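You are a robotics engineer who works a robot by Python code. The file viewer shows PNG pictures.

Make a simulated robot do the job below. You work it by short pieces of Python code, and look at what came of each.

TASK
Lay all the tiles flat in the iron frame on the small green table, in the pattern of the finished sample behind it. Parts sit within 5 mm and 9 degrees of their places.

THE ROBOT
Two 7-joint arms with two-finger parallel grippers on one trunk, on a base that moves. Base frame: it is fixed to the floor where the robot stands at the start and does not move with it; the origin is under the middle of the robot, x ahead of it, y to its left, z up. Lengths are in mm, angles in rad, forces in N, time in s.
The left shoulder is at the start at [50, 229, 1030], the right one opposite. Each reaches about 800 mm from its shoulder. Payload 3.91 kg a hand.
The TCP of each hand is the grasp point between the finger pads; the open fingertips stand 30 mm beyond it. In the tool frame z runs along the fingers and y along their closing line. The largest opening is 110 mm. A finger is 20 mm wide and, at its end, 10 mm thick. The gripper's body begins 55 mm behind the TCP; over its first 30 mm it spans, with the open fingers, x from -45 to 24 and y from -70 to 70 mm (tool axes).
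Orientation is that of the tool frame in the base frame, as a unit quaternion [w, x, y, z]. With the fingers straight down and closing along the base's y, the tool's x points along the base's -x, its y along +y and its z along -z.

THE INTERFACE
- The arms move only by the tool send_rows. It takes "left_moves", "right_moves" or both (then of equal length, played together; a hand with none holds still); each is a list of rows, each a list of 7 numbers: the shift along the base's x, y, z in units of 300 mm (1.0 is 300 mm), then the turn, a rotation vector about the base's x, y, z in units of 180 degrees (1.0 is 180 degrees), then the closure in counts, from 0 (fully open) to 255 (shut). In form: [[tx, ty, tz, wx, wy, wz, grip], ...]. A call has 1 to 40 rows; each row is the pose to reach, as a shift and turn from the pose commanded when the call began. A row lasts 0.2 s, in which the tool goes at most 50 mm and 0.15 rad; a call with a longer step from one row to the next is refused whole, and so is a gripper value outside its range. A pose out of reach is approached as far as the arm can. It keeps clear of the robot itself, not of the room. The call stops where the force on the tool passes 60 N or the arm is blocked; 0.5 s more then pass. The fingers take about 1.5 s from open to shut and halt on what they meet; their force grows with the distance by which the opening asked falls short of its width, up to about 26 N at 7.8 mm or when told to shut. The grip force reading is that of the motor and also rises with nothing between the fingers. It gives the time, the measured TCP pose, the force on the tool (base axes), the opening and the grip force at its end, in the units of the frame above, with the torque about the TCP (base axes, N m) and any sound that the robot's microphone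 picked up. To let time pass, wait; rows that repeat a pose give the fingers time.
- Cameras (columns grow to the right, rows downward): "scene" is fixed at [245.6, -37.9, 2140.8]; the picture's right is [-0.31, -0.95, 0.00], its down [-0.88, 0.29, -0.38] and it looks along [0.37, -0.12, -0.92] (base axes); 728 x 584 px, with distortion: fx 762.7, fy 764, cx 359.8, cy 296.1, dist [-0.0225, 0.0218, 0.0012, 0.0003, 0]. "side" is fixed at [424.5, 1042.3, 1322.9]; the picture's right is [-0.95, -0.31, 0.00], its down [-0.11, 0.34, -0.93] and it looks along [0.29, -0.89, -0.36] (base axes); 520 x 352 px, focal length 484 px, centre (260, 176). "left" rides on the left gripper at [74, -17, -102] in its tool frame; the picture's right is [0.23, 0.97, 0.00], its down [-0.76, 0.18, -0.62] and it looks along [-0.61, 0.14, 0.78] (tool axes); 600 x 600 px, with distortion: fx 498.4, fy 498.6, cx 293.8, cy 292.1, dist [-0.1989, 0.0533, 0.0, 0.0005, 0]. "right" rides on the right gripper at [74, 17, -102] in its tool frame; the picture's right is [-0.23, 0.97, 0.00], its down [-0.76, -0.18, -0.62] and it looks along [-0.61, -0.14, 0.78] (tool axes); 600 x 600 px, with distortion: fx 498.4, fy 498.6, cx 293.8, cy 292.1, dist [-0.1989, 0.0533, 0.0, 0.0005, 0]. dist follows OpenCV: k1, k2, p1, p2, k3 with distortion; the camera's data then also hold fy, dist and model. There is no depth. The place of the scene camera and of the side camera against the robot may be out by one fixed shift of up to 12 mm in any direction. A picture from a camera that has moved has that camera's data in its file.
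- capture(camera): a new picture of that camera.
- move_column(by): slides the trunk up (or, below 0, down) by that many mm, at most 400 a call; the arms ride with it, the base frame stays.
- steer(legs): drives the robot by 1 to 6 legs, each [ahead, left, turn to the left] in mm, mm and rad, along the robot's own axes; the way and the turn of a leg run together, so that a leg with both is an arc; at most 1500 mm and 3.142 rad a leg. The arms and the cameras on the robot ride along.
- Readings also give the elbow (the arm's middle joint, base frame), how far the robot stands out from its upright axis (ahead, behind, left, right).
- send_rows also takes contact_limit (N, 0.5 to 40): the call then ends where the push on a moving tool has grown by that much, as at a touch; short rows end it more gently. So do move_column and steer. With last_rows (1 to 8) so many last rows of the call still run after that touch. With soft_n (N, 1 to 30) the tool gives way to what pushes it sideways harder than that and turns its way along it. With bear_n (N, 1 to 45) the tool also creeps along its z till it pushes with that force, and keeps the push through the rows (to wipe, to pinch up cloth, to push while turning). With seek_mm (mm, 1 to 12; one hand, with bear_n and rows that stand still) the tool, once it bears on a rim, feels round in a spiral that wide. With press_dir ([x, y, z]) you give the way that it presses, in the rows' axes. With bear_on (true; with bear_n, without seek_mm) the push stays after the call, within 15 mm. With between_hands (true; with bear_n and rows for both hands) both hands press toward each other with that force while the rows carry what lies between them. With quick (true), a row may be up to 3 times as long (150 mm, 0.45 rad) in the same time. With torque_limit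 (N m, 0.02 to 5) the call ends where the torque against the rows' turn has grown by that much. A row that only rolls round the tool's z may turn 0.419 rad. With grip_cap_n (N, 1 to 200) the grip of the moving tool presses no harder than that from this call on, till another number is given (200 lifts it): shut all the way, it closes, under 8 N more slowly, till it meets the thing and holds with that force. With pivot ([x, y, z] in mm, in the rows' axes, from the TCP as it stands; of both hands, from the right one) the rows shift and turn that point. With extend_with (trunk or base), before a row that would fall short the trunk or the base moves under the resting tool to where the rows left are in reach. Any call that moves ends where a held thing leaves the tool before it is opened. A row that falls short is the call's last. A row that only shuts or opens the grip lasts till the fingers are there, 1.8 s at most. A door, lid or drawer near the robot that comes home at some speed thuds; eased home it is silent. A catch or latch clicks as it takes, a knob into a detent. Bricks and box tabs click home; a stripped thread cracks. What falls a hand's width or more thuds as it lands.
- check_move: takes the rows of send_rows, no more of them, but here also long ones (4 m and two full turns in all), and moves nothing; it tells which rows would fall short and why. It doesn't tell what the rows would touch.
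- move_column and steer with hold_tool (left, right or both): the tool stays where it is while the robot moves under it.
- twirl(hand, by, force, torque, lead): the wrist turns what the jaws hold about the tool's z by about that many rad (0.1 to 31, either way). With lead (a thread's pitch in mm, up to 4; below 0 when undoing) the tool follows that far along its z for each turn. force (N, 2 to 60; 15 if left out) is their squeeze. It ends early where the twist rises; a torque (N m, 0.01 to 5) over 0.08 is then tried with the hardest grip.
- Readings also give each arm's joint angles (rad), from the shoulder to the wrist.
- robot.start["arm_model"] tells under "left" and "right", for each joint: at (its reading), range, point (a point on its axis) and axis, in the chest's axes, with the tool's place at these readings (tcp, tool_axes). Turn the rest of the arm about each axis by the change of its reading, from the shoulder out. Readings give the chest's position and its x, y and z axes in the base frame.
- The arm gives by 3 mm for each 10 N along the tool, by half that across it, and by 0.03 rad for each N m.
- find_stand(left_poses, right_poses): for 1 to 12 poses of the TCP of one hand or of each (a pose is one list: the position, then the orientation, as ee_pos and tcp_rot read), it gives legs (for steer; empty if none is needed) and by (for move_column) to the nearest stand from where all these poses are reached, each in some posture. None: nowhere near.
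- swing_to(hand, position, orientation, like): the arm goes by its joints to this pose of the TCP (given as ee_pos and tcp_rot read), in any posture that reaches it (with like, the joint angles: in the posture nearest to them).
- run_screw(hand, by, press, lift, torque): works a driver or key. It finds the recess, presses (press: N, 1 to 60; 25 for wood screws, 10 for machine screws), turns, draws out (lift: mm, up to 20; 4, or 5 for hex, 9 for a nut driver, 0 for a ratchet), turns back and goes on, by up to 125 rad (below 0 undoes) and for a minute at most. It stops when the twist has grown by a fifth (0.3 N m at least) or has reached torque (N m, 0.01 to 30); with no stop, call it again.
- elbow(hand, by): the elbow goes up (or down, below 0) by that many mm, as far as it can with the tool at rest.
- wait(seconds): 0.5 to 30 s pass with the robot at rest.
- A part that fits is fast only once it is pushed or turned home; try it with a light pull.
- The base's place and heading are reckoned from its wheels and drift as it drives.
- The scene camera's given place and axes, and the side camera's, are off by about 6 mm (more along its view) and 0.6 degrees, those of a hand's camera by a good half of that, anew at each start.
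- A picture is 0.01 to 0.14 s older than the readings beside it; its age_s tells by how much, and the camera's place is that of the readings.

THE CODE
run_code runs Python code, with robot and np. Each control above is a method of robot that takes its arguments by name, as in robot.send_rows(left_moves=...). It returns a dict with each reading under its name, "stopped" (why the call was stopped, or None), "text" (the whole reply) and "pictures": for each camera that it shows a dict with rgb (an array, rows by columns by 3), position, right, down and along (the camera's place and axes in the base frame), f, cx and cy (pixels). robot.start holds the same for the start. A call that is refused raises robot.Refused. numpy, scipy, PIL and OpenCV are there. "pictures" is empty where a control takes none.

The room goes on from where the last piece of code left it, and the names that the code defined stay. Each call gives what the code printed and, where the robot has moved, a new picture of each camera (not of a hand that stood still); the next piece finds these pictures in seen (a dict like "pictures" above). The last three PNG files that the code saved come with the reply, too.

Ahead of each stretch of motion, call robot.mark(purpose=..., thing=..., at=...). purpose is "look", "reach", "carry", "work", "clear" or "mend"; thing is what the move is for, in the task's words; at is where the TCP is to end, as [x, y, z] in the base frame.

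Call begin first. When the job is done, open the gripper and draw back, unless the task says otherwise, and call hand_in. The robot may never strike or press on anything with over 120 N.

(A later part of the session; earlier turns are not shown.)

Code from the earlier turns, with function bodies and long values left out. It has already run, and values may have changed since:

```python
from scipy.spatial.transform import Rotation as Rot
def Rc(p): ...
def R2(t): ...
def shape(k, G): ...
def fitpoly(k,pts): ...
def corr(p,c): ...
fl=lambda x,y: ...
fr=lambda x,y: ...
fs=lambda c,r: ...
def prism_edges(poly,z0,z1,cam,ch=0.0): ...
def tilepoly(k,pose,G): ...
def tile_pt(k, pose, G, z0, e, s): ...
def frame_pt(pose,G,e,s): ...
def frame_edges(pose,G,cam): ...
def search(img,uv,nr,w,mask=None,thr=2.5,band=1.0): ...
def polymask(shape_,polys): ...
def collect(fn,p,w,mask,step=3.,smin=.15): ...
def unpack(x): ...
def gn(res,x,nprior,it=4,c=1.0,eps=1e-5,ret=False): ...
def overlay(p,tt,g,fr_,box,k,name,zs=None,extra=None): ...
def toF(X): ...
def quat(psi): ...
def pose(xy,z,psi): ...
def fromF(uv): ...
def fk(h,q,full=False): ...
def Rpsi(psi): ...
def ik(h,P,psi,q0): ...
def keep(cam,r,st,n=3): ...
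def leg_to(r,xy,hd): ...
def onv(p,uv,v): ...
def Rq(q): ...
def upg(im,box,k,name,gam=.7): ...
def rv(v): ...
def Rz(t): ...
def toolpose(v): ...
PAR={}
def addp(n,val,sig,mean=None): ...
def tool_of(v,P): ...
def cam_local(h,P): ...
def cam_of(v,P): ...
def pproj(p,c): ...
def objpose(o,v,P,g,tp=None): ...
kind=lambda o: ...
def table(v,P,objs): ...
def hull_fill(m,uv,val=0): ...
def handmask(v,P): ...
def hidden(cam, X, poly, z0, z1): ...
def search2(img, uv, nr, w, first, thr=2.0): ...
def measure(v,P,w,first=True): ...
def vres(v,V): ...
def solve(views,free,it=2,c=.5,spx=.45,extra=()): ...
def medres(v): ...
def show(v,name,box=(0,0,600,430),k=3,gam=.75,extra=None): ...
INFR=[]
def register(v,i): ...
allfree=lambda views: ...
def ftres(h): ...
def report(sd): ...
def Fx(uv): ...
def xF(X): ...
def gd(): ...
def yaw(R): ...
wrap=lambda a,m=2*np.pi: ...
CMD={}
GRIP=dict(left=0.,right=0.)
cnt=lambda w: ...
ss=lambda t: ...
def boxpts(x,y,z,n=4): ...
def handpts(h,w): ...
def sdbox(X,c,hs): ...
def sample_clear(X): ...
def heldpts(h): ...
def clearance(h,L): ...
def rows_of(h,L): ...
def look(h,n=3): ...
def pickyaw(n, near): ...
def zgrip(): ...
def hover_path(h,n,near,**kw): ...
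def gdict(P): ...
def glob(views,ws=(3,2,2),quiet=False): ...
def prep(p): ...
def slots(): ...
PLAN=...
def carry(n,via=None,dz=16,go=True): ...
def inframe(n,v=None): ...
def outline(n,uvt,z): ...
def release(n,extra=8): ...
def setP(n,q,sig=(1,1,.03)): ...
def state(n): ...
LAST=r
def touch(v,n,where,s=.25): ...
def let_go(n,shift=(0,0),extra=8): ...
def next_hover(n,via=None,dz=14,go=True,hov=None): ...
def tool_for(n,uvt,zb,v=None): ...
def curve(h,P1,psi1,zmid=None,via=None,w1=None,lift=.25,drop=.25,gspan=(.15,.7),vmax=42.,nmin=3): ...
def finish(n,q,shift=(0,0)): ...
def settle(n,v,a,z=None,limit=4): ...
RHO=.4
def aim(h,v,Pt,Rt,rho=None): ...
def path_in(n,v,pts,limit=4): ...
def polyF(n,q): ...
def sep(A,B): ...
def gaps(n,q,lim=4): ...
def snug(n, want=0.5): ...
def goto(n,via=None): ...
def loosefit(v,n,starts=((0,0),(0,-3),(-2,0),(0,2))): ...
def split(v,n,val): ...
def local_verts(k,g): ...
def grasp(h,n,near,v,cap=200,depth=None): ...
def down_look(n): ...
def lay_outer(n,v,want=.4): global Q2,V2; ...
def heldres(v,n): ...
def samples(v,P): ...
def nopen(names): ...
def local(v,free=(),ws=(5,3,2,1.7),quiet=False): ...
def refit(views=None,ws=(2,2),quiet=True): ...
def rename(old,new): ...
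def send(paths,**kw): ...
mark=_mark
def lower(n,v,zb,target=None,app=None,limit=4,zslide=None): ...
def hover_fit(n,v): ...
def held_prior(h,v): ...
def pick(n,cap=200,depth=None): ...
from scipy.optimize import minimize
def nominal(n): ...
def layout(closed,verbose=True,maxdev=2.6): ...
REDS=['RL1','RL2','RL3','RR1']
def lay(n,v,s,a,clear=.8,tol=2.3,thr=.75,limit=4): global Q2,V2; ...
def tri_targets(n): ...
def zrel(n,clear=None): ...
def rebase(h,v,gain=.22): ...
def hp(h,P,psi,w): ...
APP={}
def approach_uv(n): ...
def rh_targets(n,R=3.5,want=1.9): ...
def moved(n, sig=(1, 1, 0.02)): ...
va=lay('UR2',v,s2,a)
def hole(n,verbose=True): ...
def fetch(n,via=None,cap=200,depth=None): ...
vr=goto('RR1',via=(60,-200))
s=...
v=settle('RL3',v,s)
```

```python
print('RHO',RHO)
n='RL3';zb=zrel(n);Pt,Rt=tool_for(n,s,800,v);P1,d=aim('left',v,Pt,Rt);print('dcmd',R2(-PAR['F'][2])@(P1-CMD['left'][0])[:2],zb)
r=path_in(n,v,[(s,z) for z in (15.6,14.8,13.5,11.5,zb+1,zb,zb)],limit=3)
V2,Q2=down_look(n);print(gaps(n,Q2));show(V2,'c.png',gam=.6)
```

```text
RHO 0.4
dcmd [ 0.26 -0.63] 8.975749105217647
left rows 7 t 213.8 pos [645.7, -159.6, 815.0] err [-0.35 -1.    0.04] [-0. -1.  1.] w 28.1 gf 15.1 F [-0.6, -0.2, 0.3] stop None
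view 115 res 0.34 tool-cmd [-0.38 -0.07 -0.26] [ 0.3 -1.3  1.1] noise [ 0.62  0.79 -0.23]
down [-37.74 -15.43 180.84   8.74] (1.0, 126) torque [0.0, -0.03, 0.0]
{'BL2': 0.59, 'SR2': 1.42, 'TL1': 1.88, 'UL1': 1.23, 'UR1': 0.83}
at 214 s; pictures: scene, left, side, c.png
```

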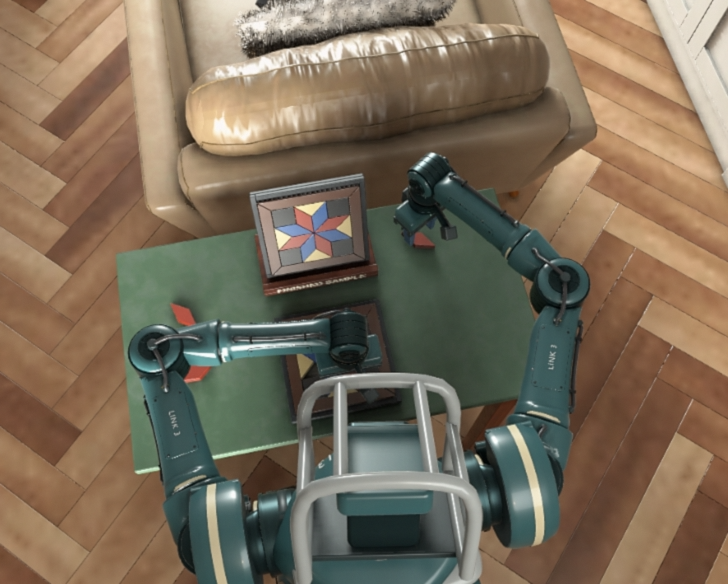

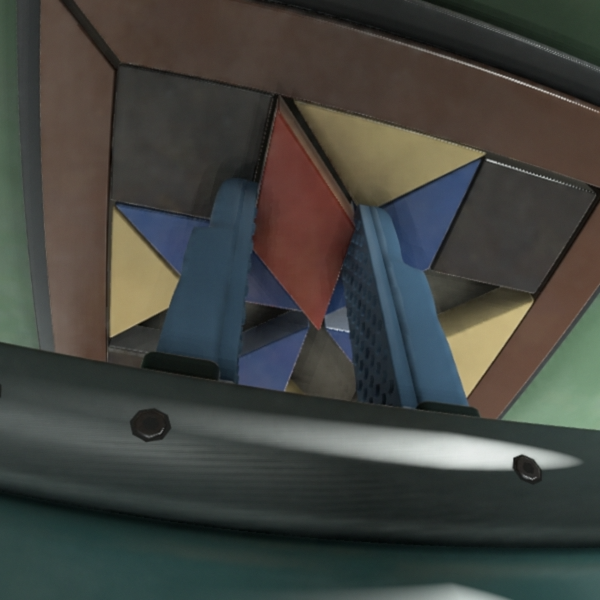

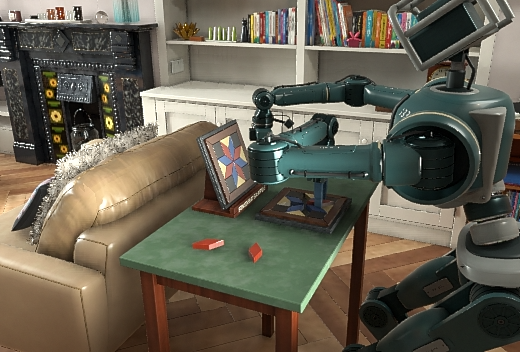

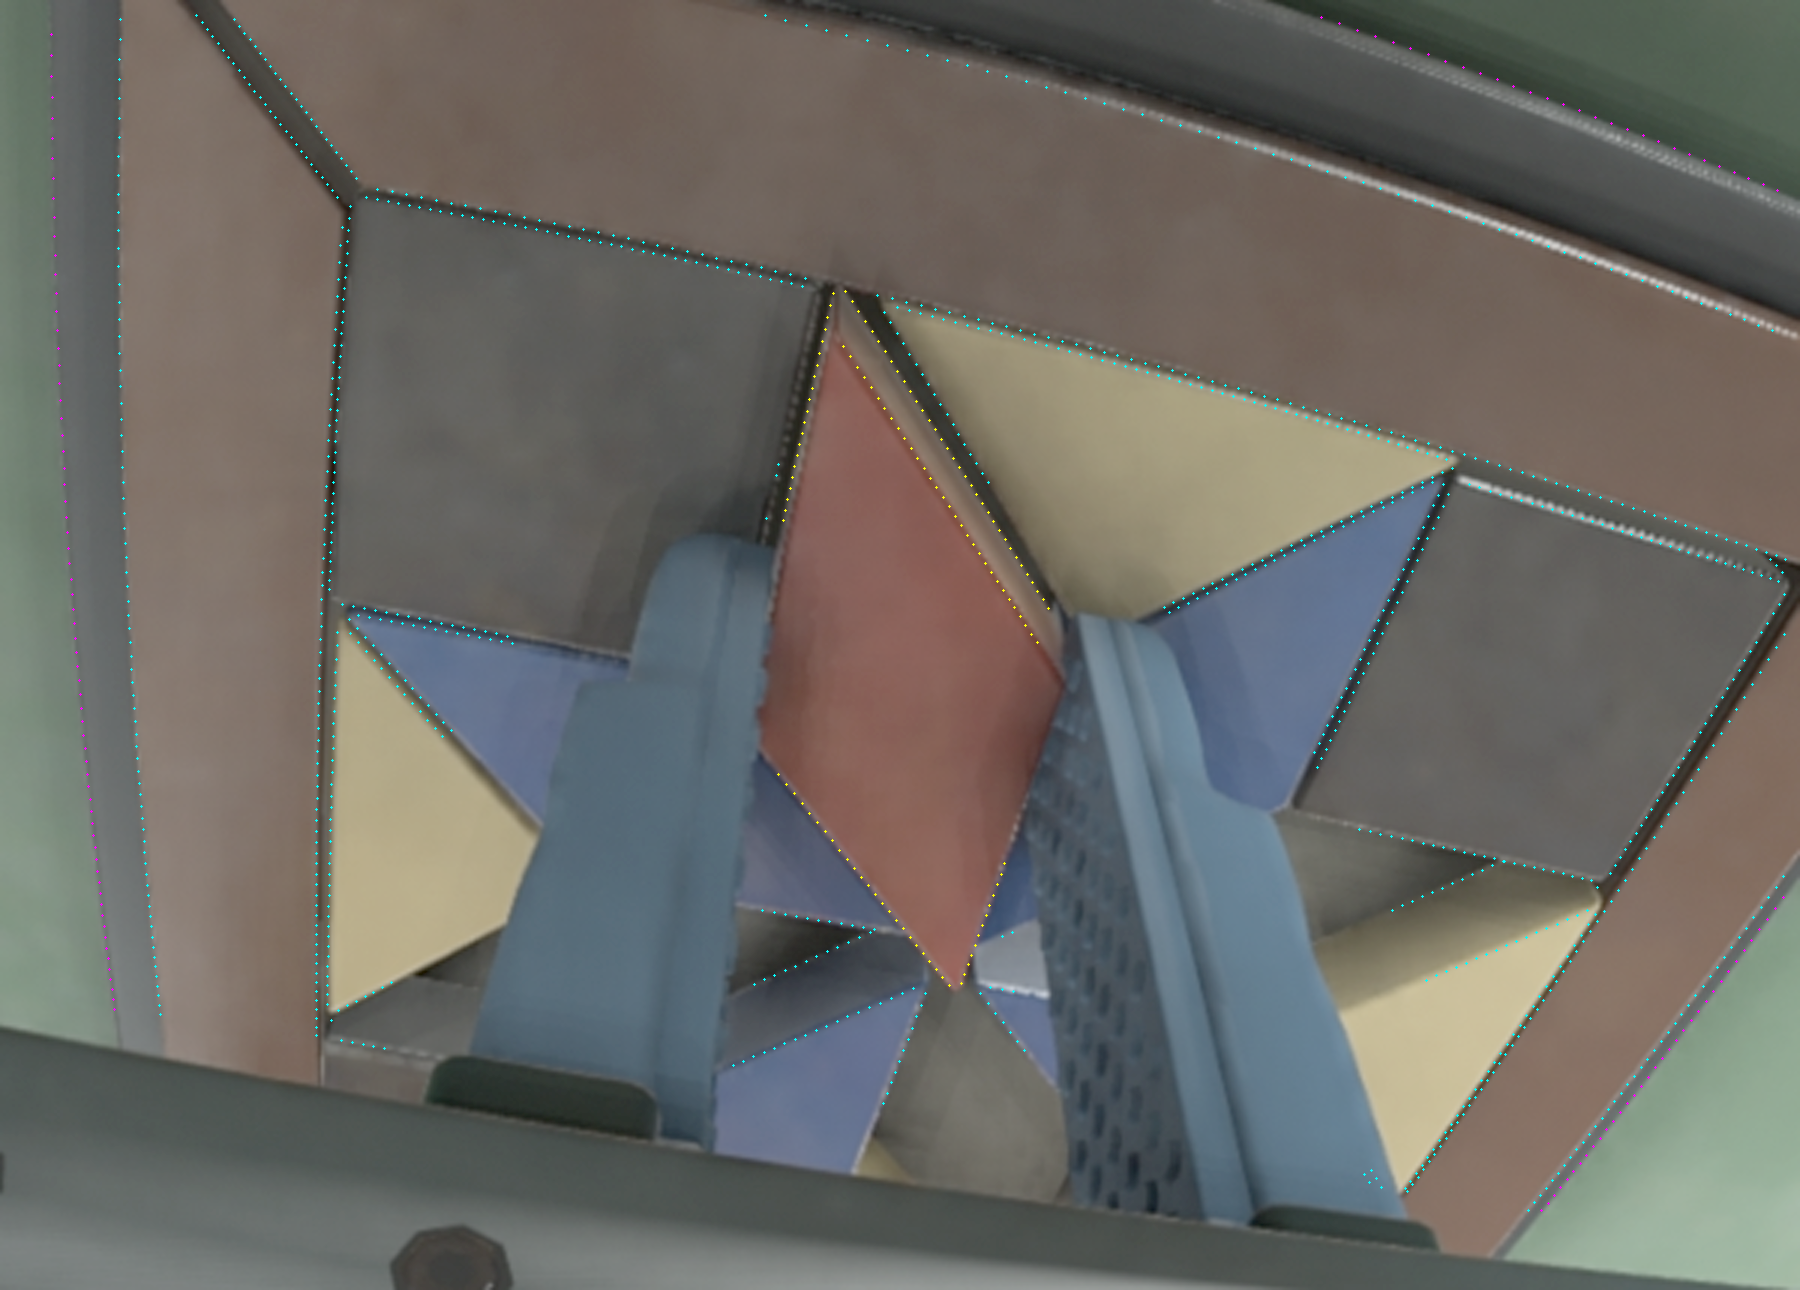

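```python
rebase('left',V2)
def finish(n,q,shift=(0,0)):
    let_go(n,shift);setP(n,q,(.7,.7,.012));v=look(PLAN[n][0]);v['objs'].remove('P_'+n);local(v,ws=(4,2),quiet=True);v['objs'].append('P_'+n);local(v,['P_'+n],ws=(2.5,2,1.7));rebase(PLAN[n][0],v);print(state(n),gaps(n,inframe(n)));return v
va=finish('RL3',Q2);show(va,'b.png',gam=.6)
```

```text
left rows 1 t 214.4 pos [645.7, -159.7, 815.1] err [-0.26 -1.09  0.19] [-0. -1.  0.] w 37.0 gf 0.1 F [-0.4, 0.4, 0.1] stop None
view 116 res 0.34 tool-cmd [-0.3  -0.07 -0.15] [-0.3 -0.5  0.6] noise [ 0.57  0.83 -0.22]
RL3 [-38.  -15.5] off [-1.  -0.2] 0.9 deg {'BL2': 0.4, 'SR2': 1.29, 'TL1': 1.75, 'UL1': 1.21, 'UR1': 0.94}
at 214 s; pictures: scene, left, side, b.png
```

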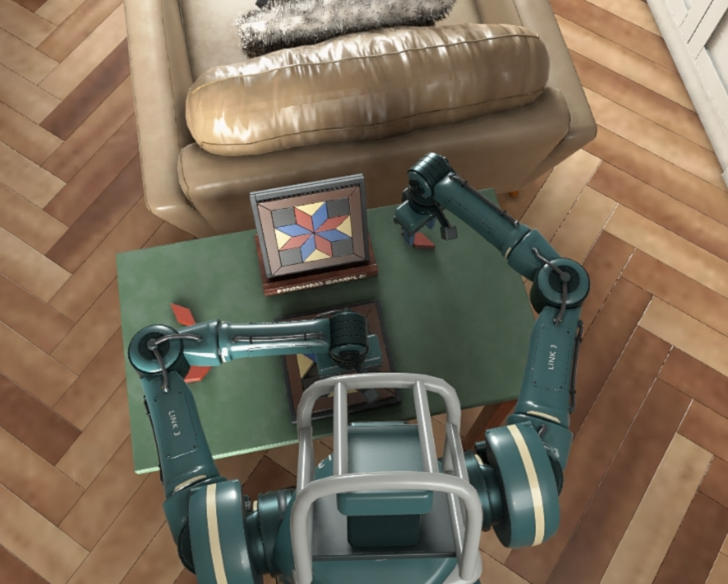

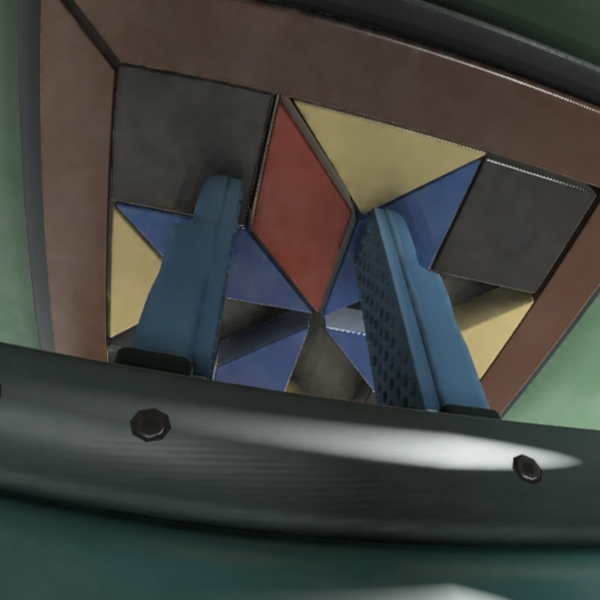

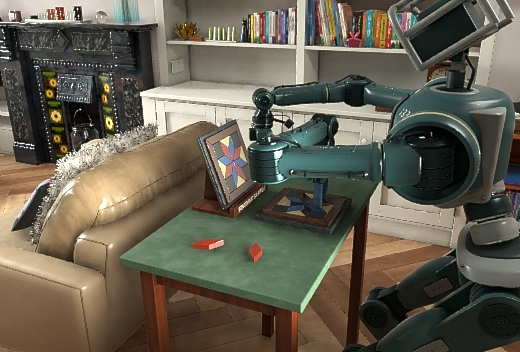

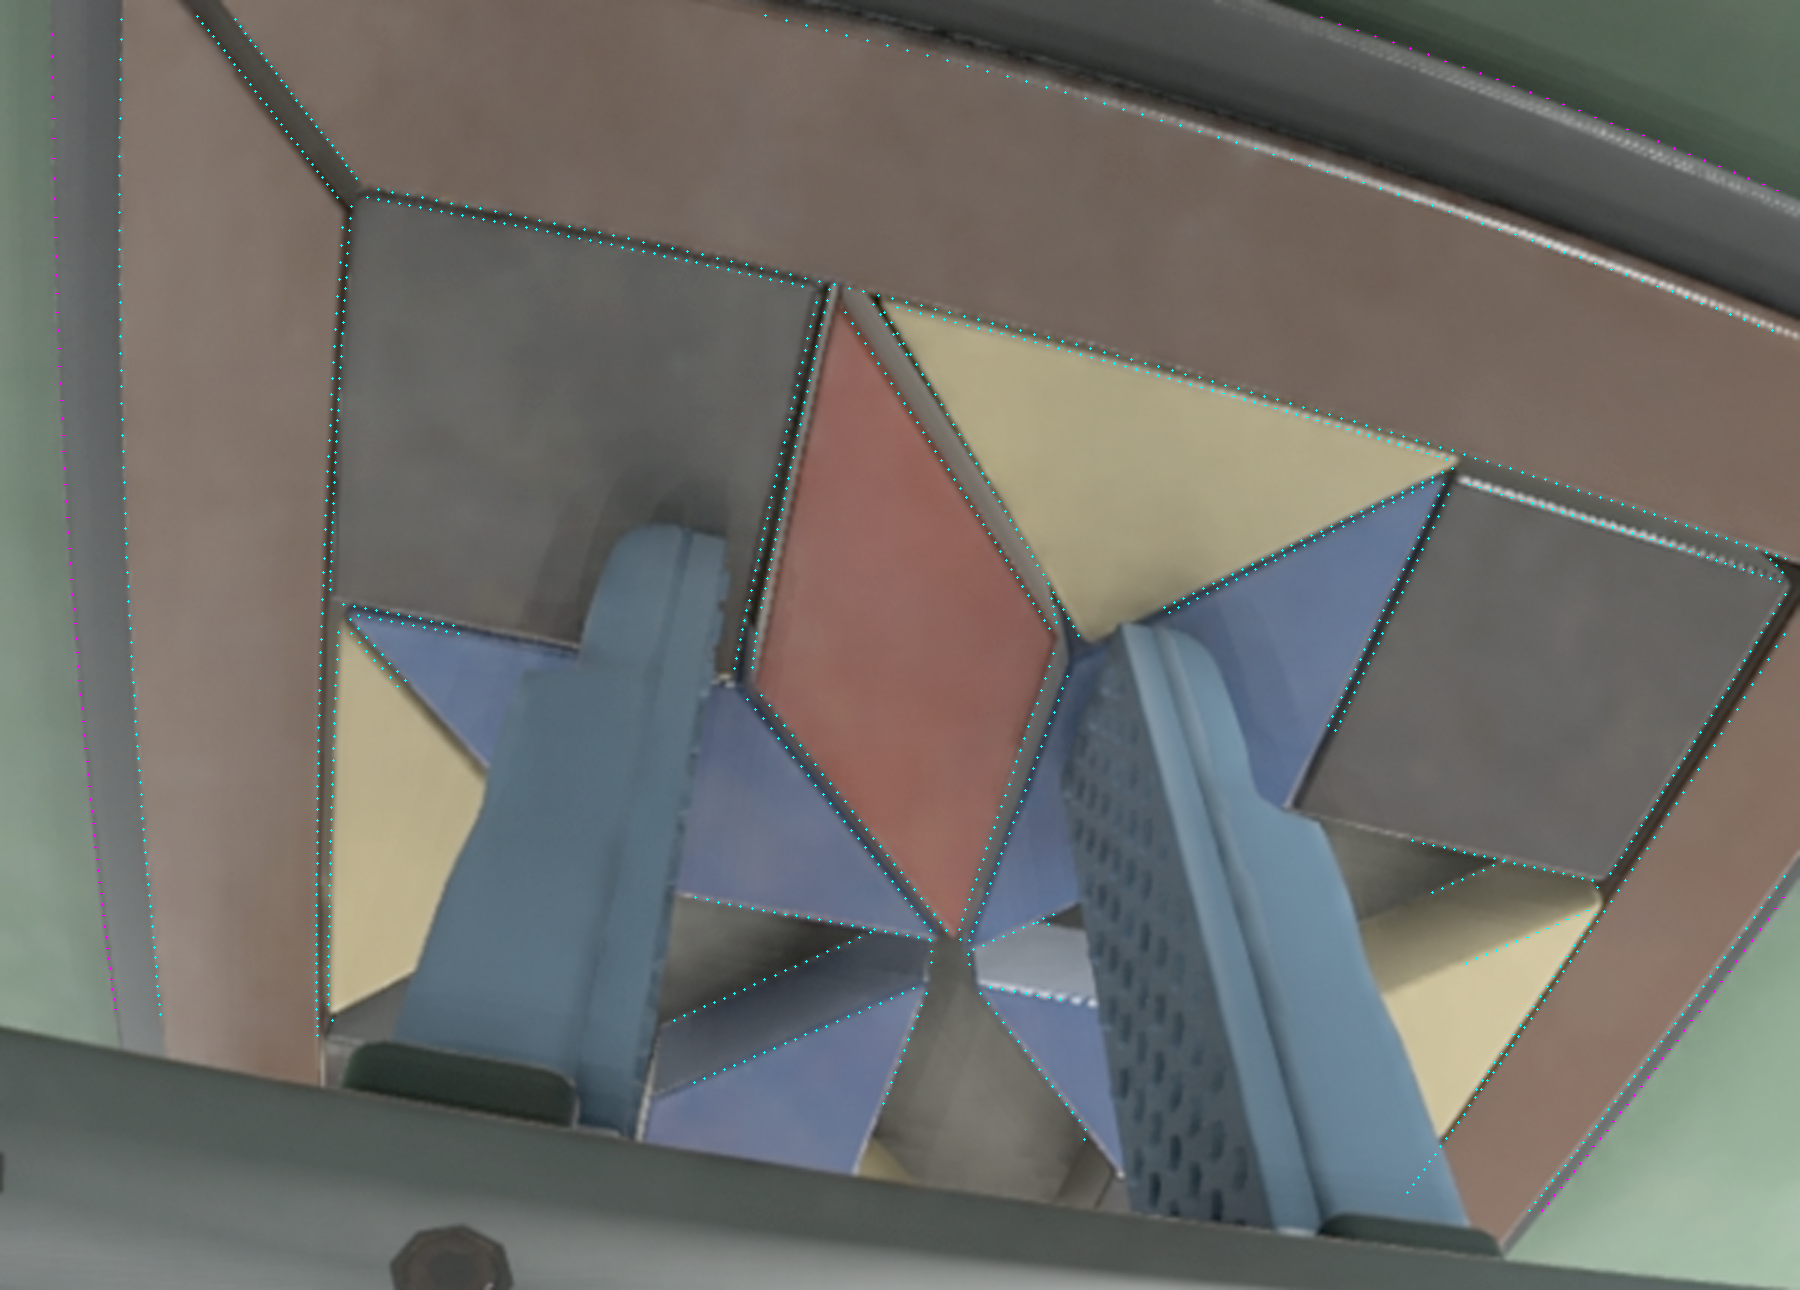

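```python
vl=goto('RL2')
if vl is not None:
    s=hole('RR1');v=fetch('RR1',via=(70,-200))
```

```text
clear (150, 171) 15
left rows 15 t 217.7 pos [743.8, 112.8, 825.3] err [ 1.05 -0.17  0.21] [-2.  1. -6.] w 45.5 gf 0.0 F [0.9, -0.6, 0.3] stop None
view 117 res 0.17 tool-cmd [1.18 0.9  0.09] [-2.9  0.8 -3.8] noise [ 0.23  0.01 -0.01]
RR1 [ 14.13 -36.17] dev [-0.72 -0.32] -0.37 {'BR2': 2.0, 'SR1': 2.02, 'TR2': 1.5, 'UL1': 1.94, 'UR1': 2.09, 'UR2': 1.52, 'RL3': 3.23}
view 118 res 0.28 tool-cmd [0.16 0.44 0.91] [ 1.3 -2.6 -5.5] noise [ 0.39 -0.05  0.12]
view 118 res 0.17 tool-cmd [-0.05  0.45  0.75] [ 1.3 -2.5 -5. ] noise [ 0.18 -0.04 -0.04]
right rows 6 t 219.5 pos [879.7, -382.1, 794.6] err [-0.44 -0.33 -1.28] [ 4. -1.  5.] w 28.0 gf 15.0 F [-0.1, -0.7, -0.5] stop None
view 119 res nan tool-cmd [-0.1   0.47 -0.63] [ 3.1 -1.5  6.3] noise [0. 0. 0.]
held RR1 [ -0.2    0.08 -37.45  -0.03   0.28  -0.07] prior [ -0.25   0.   -37.18] res 0.2
clear (19, 174) 16
right rows 16 t 223.0 pos [695.1, -185.1, 824.1] err [-0.07 -0.29 -1.78] [ 1.  1. -2.] w 28.0 gf 15.1 F [0.0, -0.3, -1.0] stop None
view 120 res 0.36 tool-cmd [-0.08  0.4  -0.7 ] [ 1.2 -0.9 -0.2] noise [0.49 0.57 0.56]
held [ -0.41  -0.02 -37.44   0.05   0.2   -0.14] at [ 14.12 -35.95  89.55  18.34] want [ 14.13 -36.17 269.65]
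heldres (0.84, 113) gaps {'BR2': 2.2, 'SR1': 2.02, 'TR2': 1.6, 'UL1': 1.71, 'UR1': 2.08, 'UR2': 1.37, 'RL3': 3.28}
at 223 s; pictures: scene, right, left, side, c.png, a.png
```

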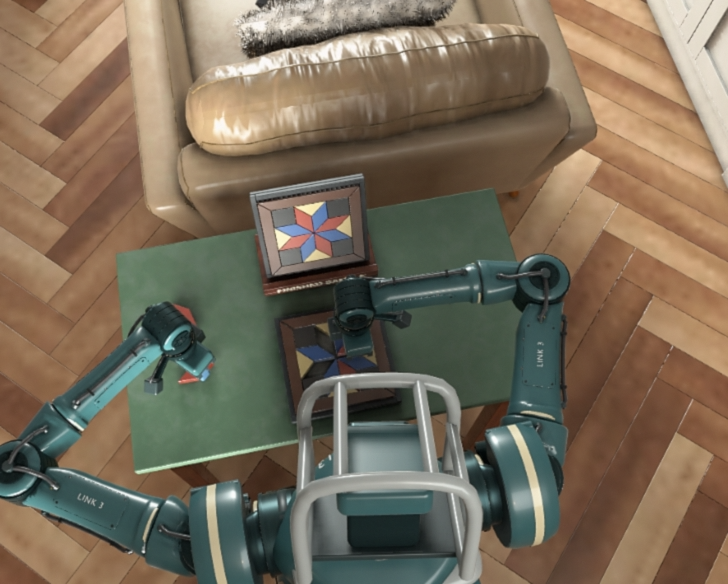

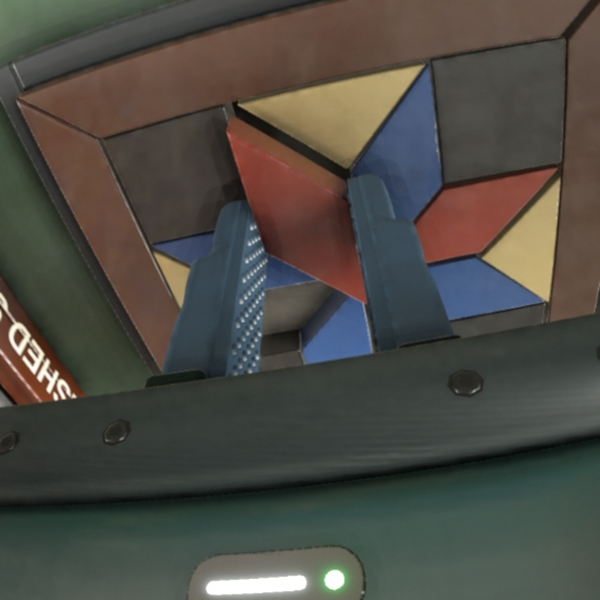

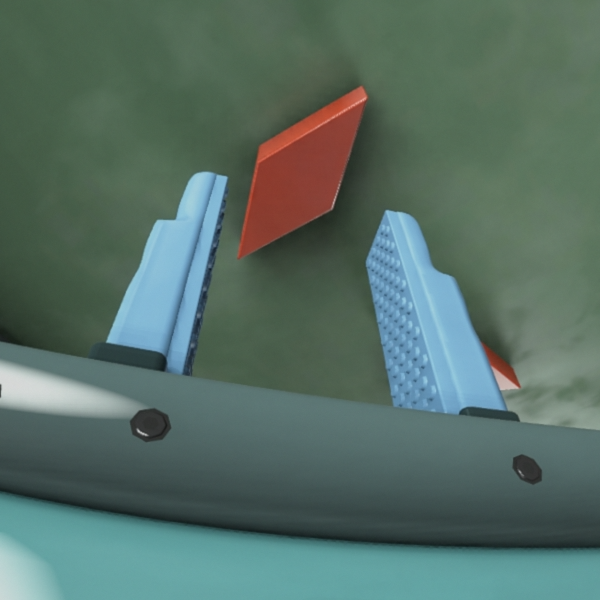

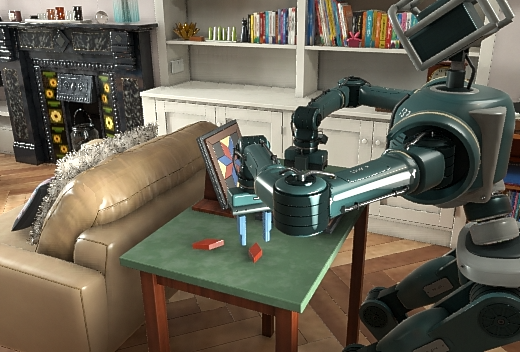

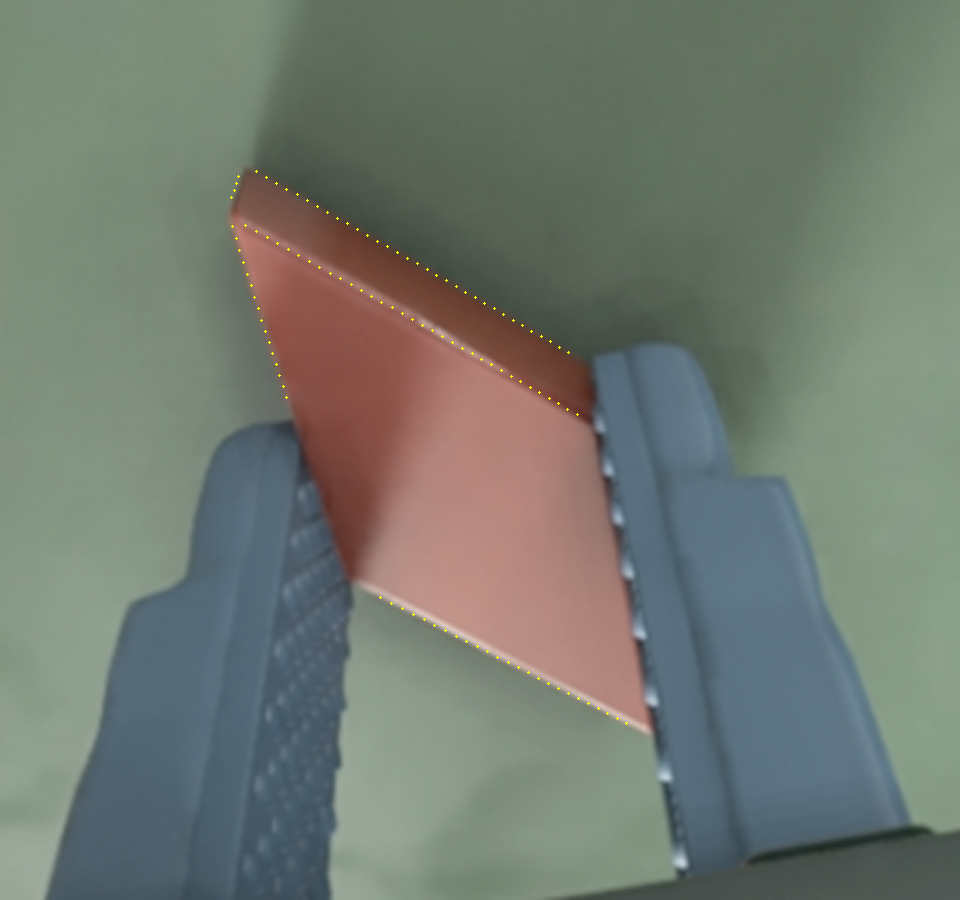

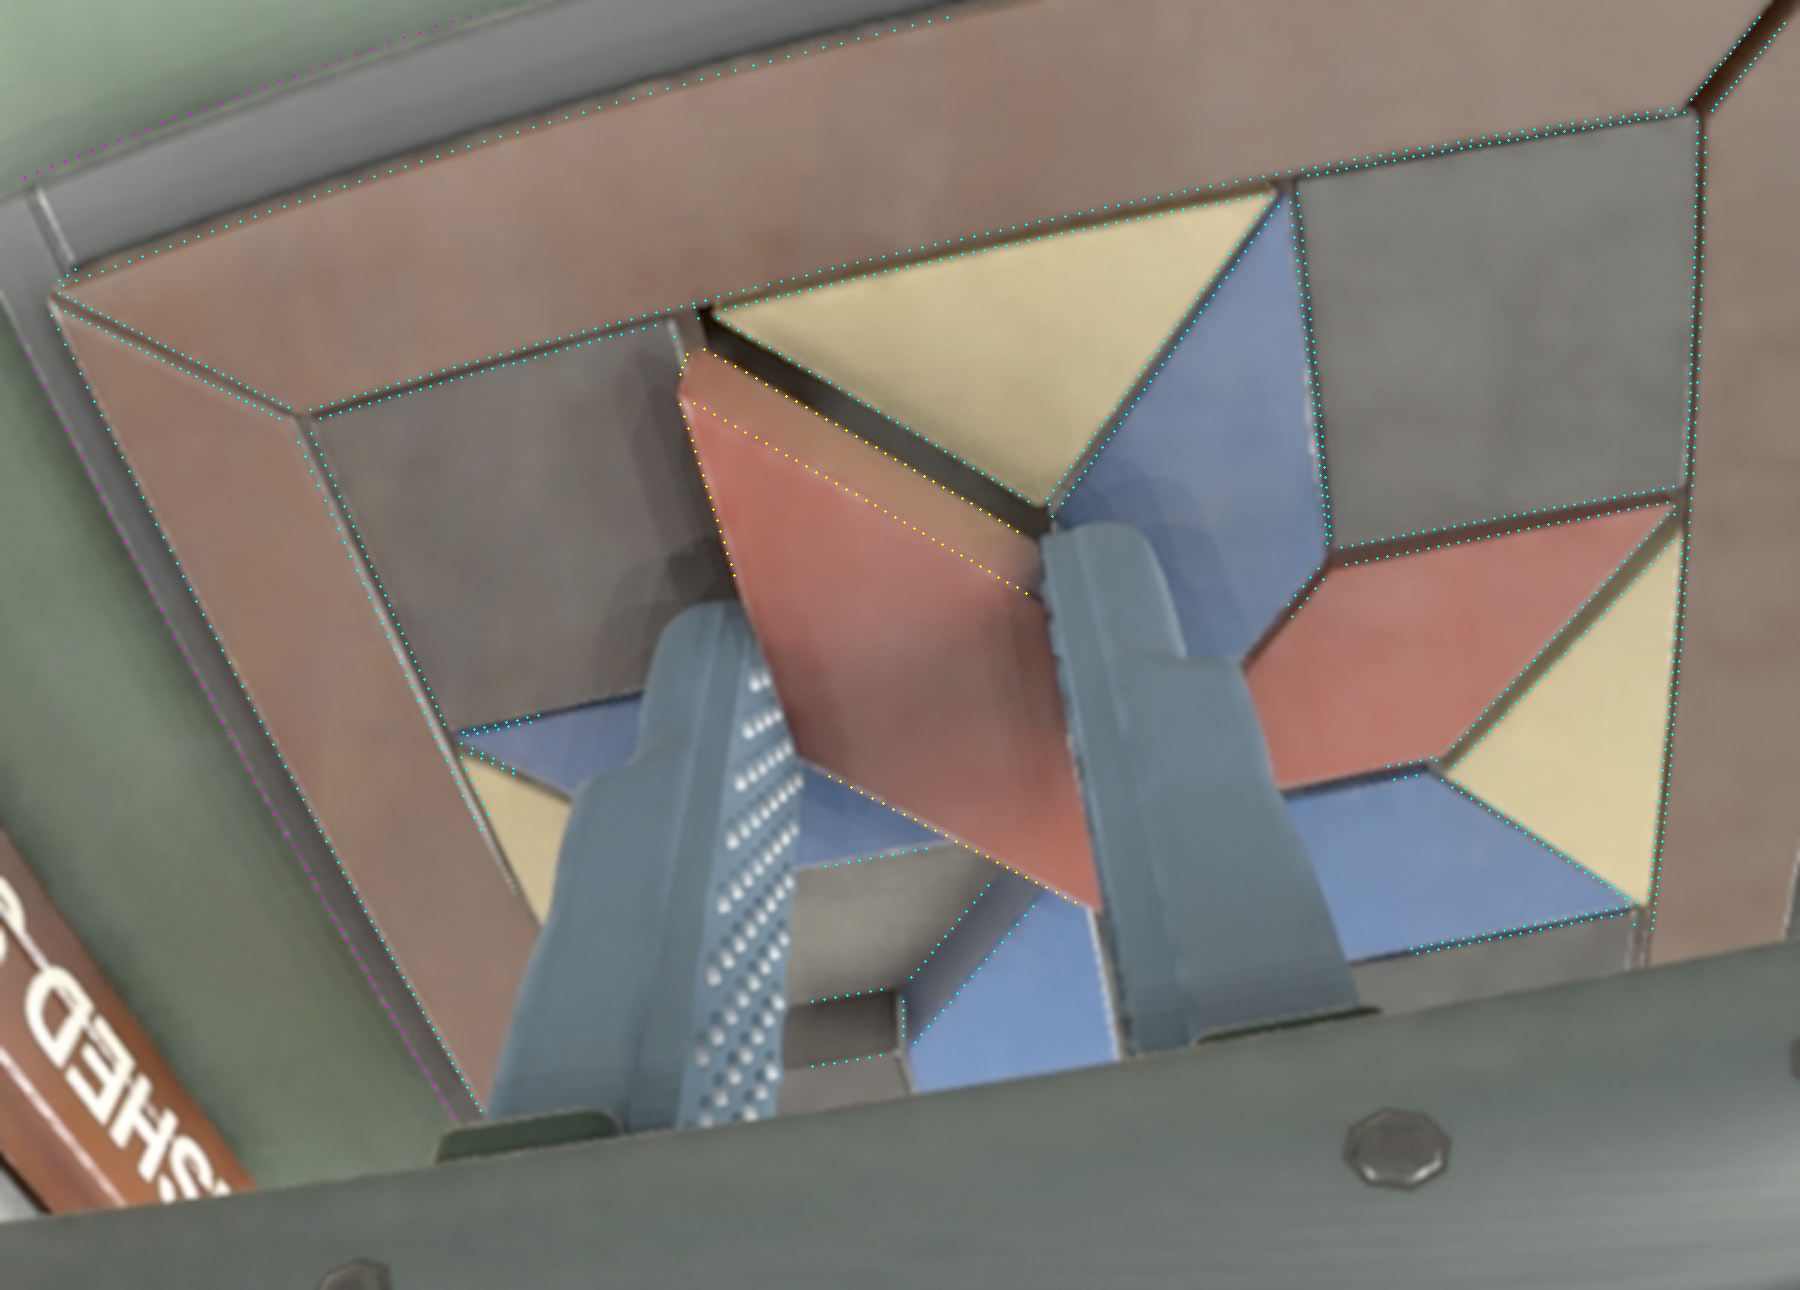

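```python
va=lay('RR1',v,s,s,thr=9,limit=3)
```

```text
target [ 14.13 -36.17] {'BR2': 2.0, 'SR1': 2.02, 'TR2': 1.5, 'UL1': 1.94, 'UR1': 2.09, 'UR2': 1.52, 'RL3': 3.23} approach [ 14.13 -36.17] {'BR2': 2.0, 'SR1': 2.02, 'TR2': 1.5, 'UL1': 1.94, 'UR1': 2.09, 'UR2': 1.52, 'RL3': 3.23}
right rows 8 t 224.8 pos [695.2, -184.8, 815.2] err [ 0.11 -0.05 -0.05] [ 1. -1. -3.] w 28.0 gf 15.0 F [0.0, -0.4, -0.6] stop None
view 121 res 0.49 tool-cmd [-0.28 -0.11  0.65] [ 0.7 -1.5 -1.9] noise [0.09 0.16 0.28]
down [ 13.98 -36.37  89.67   9.1 ] (0.69, 78) torque [0.01, 0.01, 0.0]
gaps {'BR2': 1.8, 'SR1': 2.16, 'TR2': 1.25, 'UL1': 2.16, 'UR1': 1.95, 'UR2': 1.76, 'RL3': 3.07} zb 8.2
right rows 1 t 225.4 pos [695.2, -184.8, 815.3] err [ 0.17 -0.02 -0.09] [ 1. -1. -3.] w 37.4 gf 0.0 F [-0.4, 0.1, -0.1] stop None
view 122 res 0.43 tool-cmd [-0.16  0.22  0.31] [ 0.1 -1.3 -1.5] noise [0.15 0.46 0.03]
RR1 [ 13.8 -36.3] off [-1.5  0.6] -0.5 deg {'BR2': 1.83, 'SR1': 2.35, 'TR2': 1.07, 'UL1': 2.06, 'UR1': 1.73, 'UR2': 1.88, 'RL3': 2.96}
gaps {'BR2': 1.83, 'SR1': 2.35, 'TR2': 1.07, 'UL1': 2.06, 'UR1': 1.73, 'UR2': 1.88, 'RL3': 2.96}
at 225 s; pictures: scene, right, side, b.png
```

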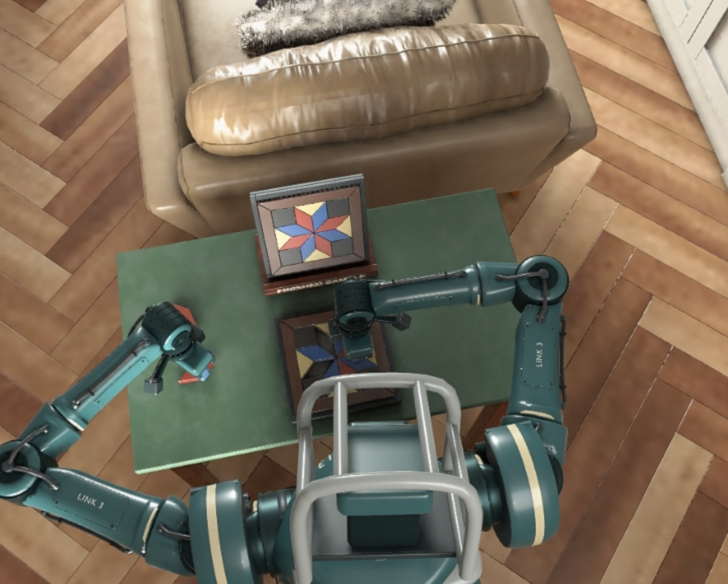

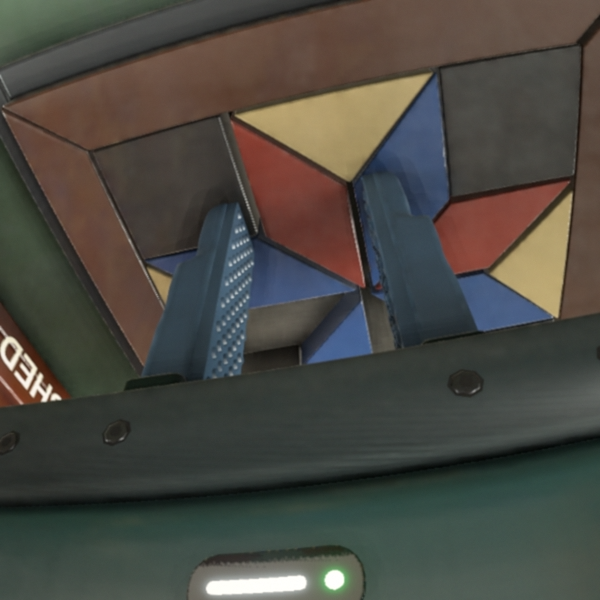

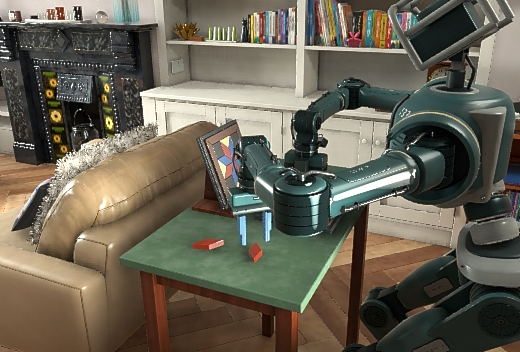

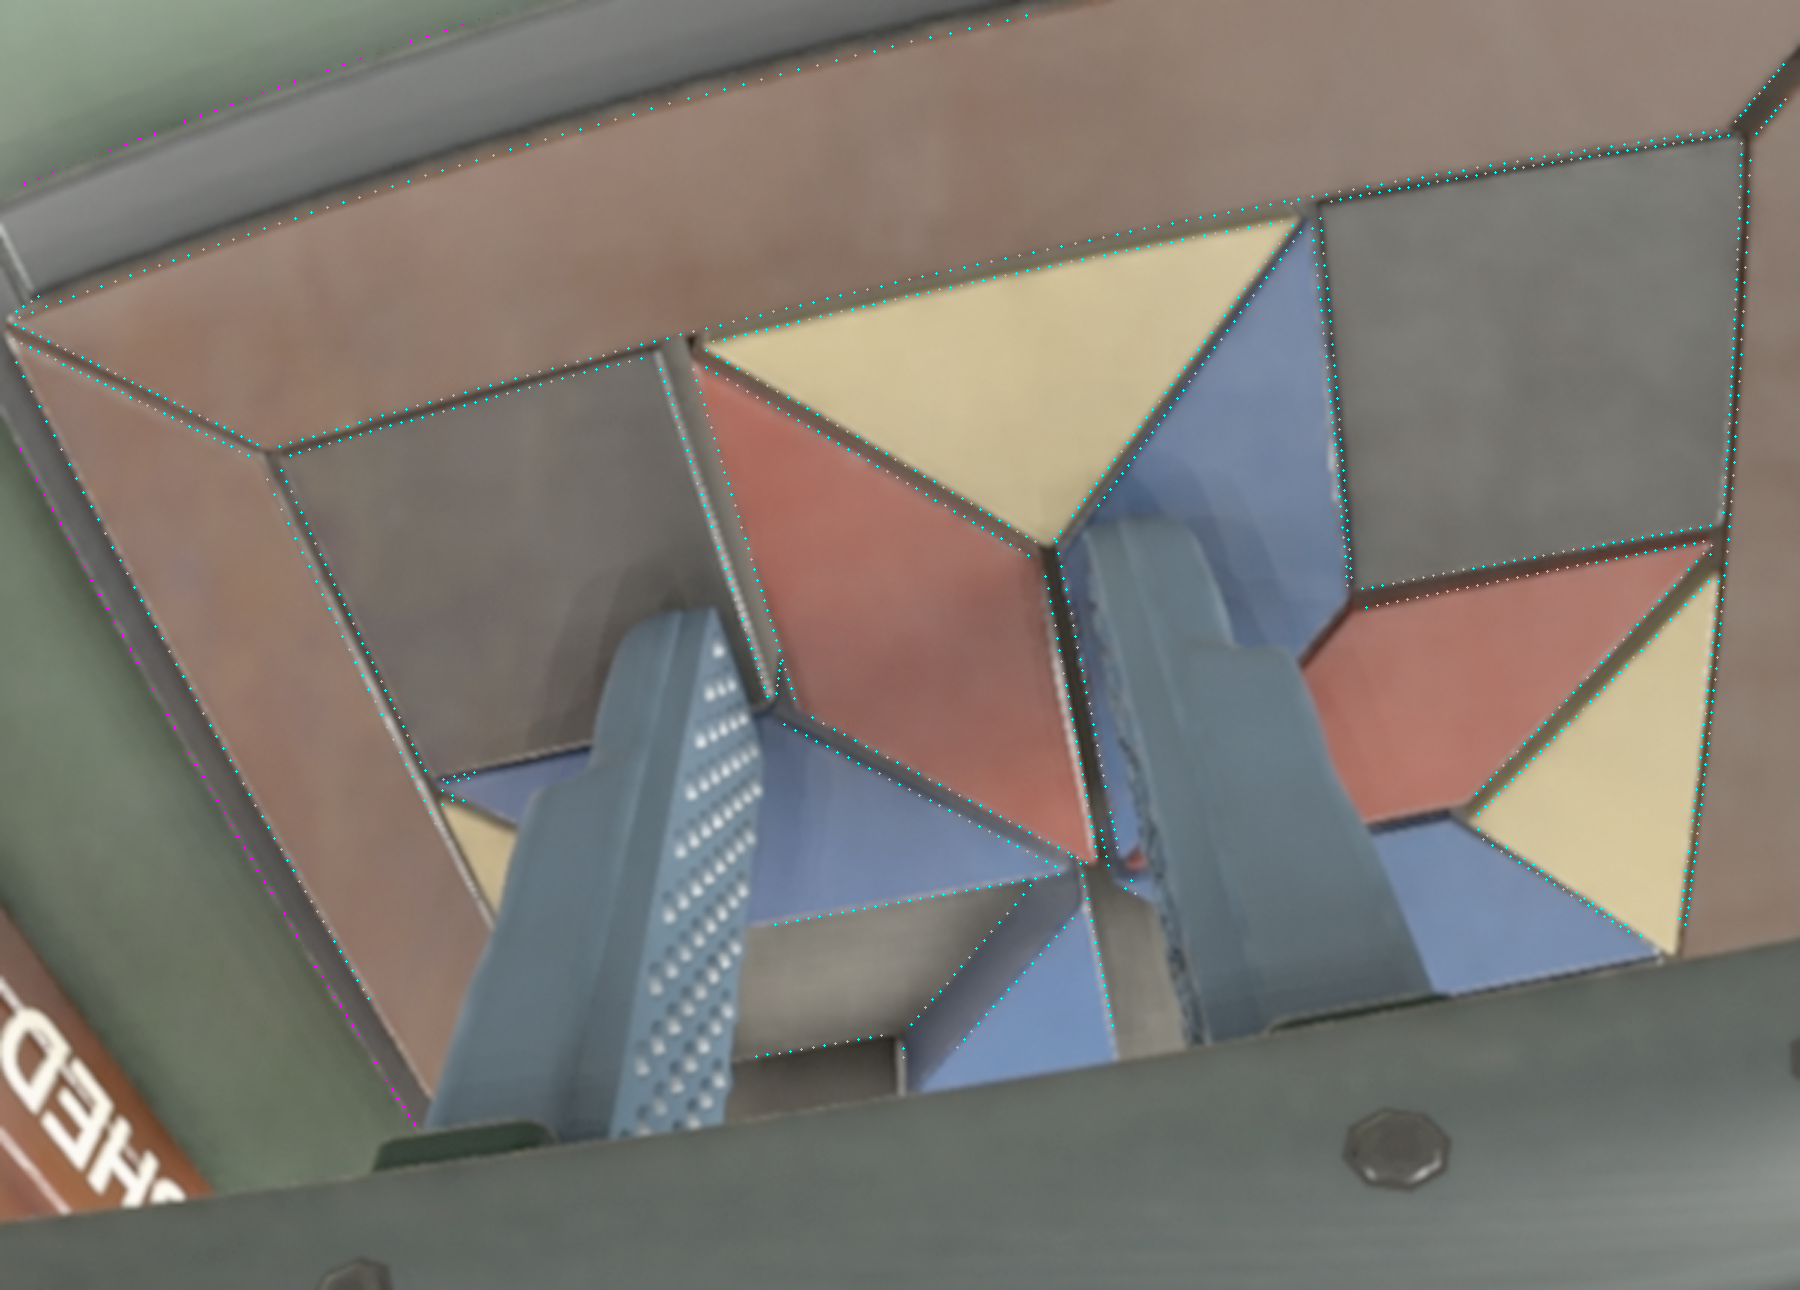

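```python
def retreat(h,uv,z,ydeg,w=110,go=True):
    P=np.r_[Fx(uv),z];P0,R0=CMD[h];d=Rot.from_matrix(Rz(PAR['F'][2]+np.radians(ydeg))@R0.T).as_rotvec();g0=GRIP[h];g1=cnt(w)
    def at(t):
        s_=ss((t-.12)/.88);return np.r_[P0[:2]+(P-P0)[:2]*s_,P0[2]+(P-P0)[2]*(.5*ss(t)+.5*ss(t/.55))],d*s_,g0+(g1-g0)*np.clip((t-.2)/.7,0,1)
    for n in range(8,41):
        L=[at(t) for t in np.linspace(0,1,n+1)]
        if max(np.linalg.norm(a[0]-b[0]) for a,b in zip(L,L[1:]))<=42 and max(np.linalg.norm(a[1]-b[1]) for a,b in zip(L,L[1:]))<=.145: break
    L=L[1:];c=clearance(h,L);ck=robot.check_move(**{h+'_moves':rows_of(h,L)})['text'];print('clear',c,len(L),[np.round(l[0]-P0) for l in L[:3]])
    if not go or c[0]<12 or c[1]<25 or 'every row is in reach' not in ck: print('NOT MOVED',ck);return None
    mark('clear','the laid tiles',P);return send({h:L})
r=retreat('right',(-5,-215),990,90)
if r is not None and not r['stopped']:
    s=hole('RL2');v=fetch('RL2',depth=7)
```

```text
clear (110, 174) 10 [array([ 0.,  0., 10.]), array([-1., -4., 35.]), array([ -4., -19.,  68.])]
right rows 10 t 227.8 pos [656.8, -360.5, 989.5] err [ 0.68  0.08 -0.5 ] [-4.  2.  1.] w 110.4 gf 0.1 F [0.1, 0.6, 0.2] stop None
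RL2 [-13.86  36.03] dev [0.99 0.18] 0.16 {'BL1': 2.27, 'SL2': 1.34, 'TR1': 1.84, 'UL1': 1.79, 'UL2': 1.32, 'UR2': 2.71, 'RR1': 2.51}
view 123 res 0.14 tool-cmd [0.92 0.75 0.26] [-1.7  0.  -1.6] noise [ 0.17 -0.07  0.08]
view 123 res 0.12 tool-cmd [0.87 0.81 0.25] [-1.5 -0.  -2.1] noise [0.13 0.   0.07]
left rows 6 t 229.7 pos [742.1, 112.2, 794.2] err [-0.32 -0.6  -0.82] [-1.  1. -2.] w 28.1 gf 15.0 F [0.3, -0.6, 0.1] stop None
view 124 res 0.04 tool-cmd [-0.53 -0.59 -0.2 ] [ 0.6  0.5 -1.4] noise [-0.05  0.66 -0.24]
held RL2 [  0.07  -0.02 -36.68  -0.09   0.05 -44.96] prior [ -0.21   0.   -36.75] res 0.17
clear (129, 143) 13
left rows 13 t 232.7 pos [675.4, -110.7, 824.7] err [ 0.12 -0.64 -0.42] [ 0.  0. -3.] w 28.1 gf 15.4 F [-1.2, 0.8, -1.6] stop None
view 125 res 0.32 tool-cmd [-0.45 -0.56 -0.44] [ 0.8  0.1 -2.8] noise [-0.29  0.17  0.09]
held [  0.15  -0.04 -36.65  -0.06   0.03 -44.89] at [-14.2   35.38 -89.94  18.62] want [-13.86  36.03  90.17]
heldres (1.0, 114) gaps {'BL1': 2.89, 'SL2': 0.99, 'TR1': 2.48, 'UL1': 1.03, 'UR1': 3.84, 'UL2': 1.66, 'UR2': 2.34, 'RL3': 3.24, 'RR1': 1.74}
at 233 s; pictures: scene, right, left, side, c.png, a.png
```

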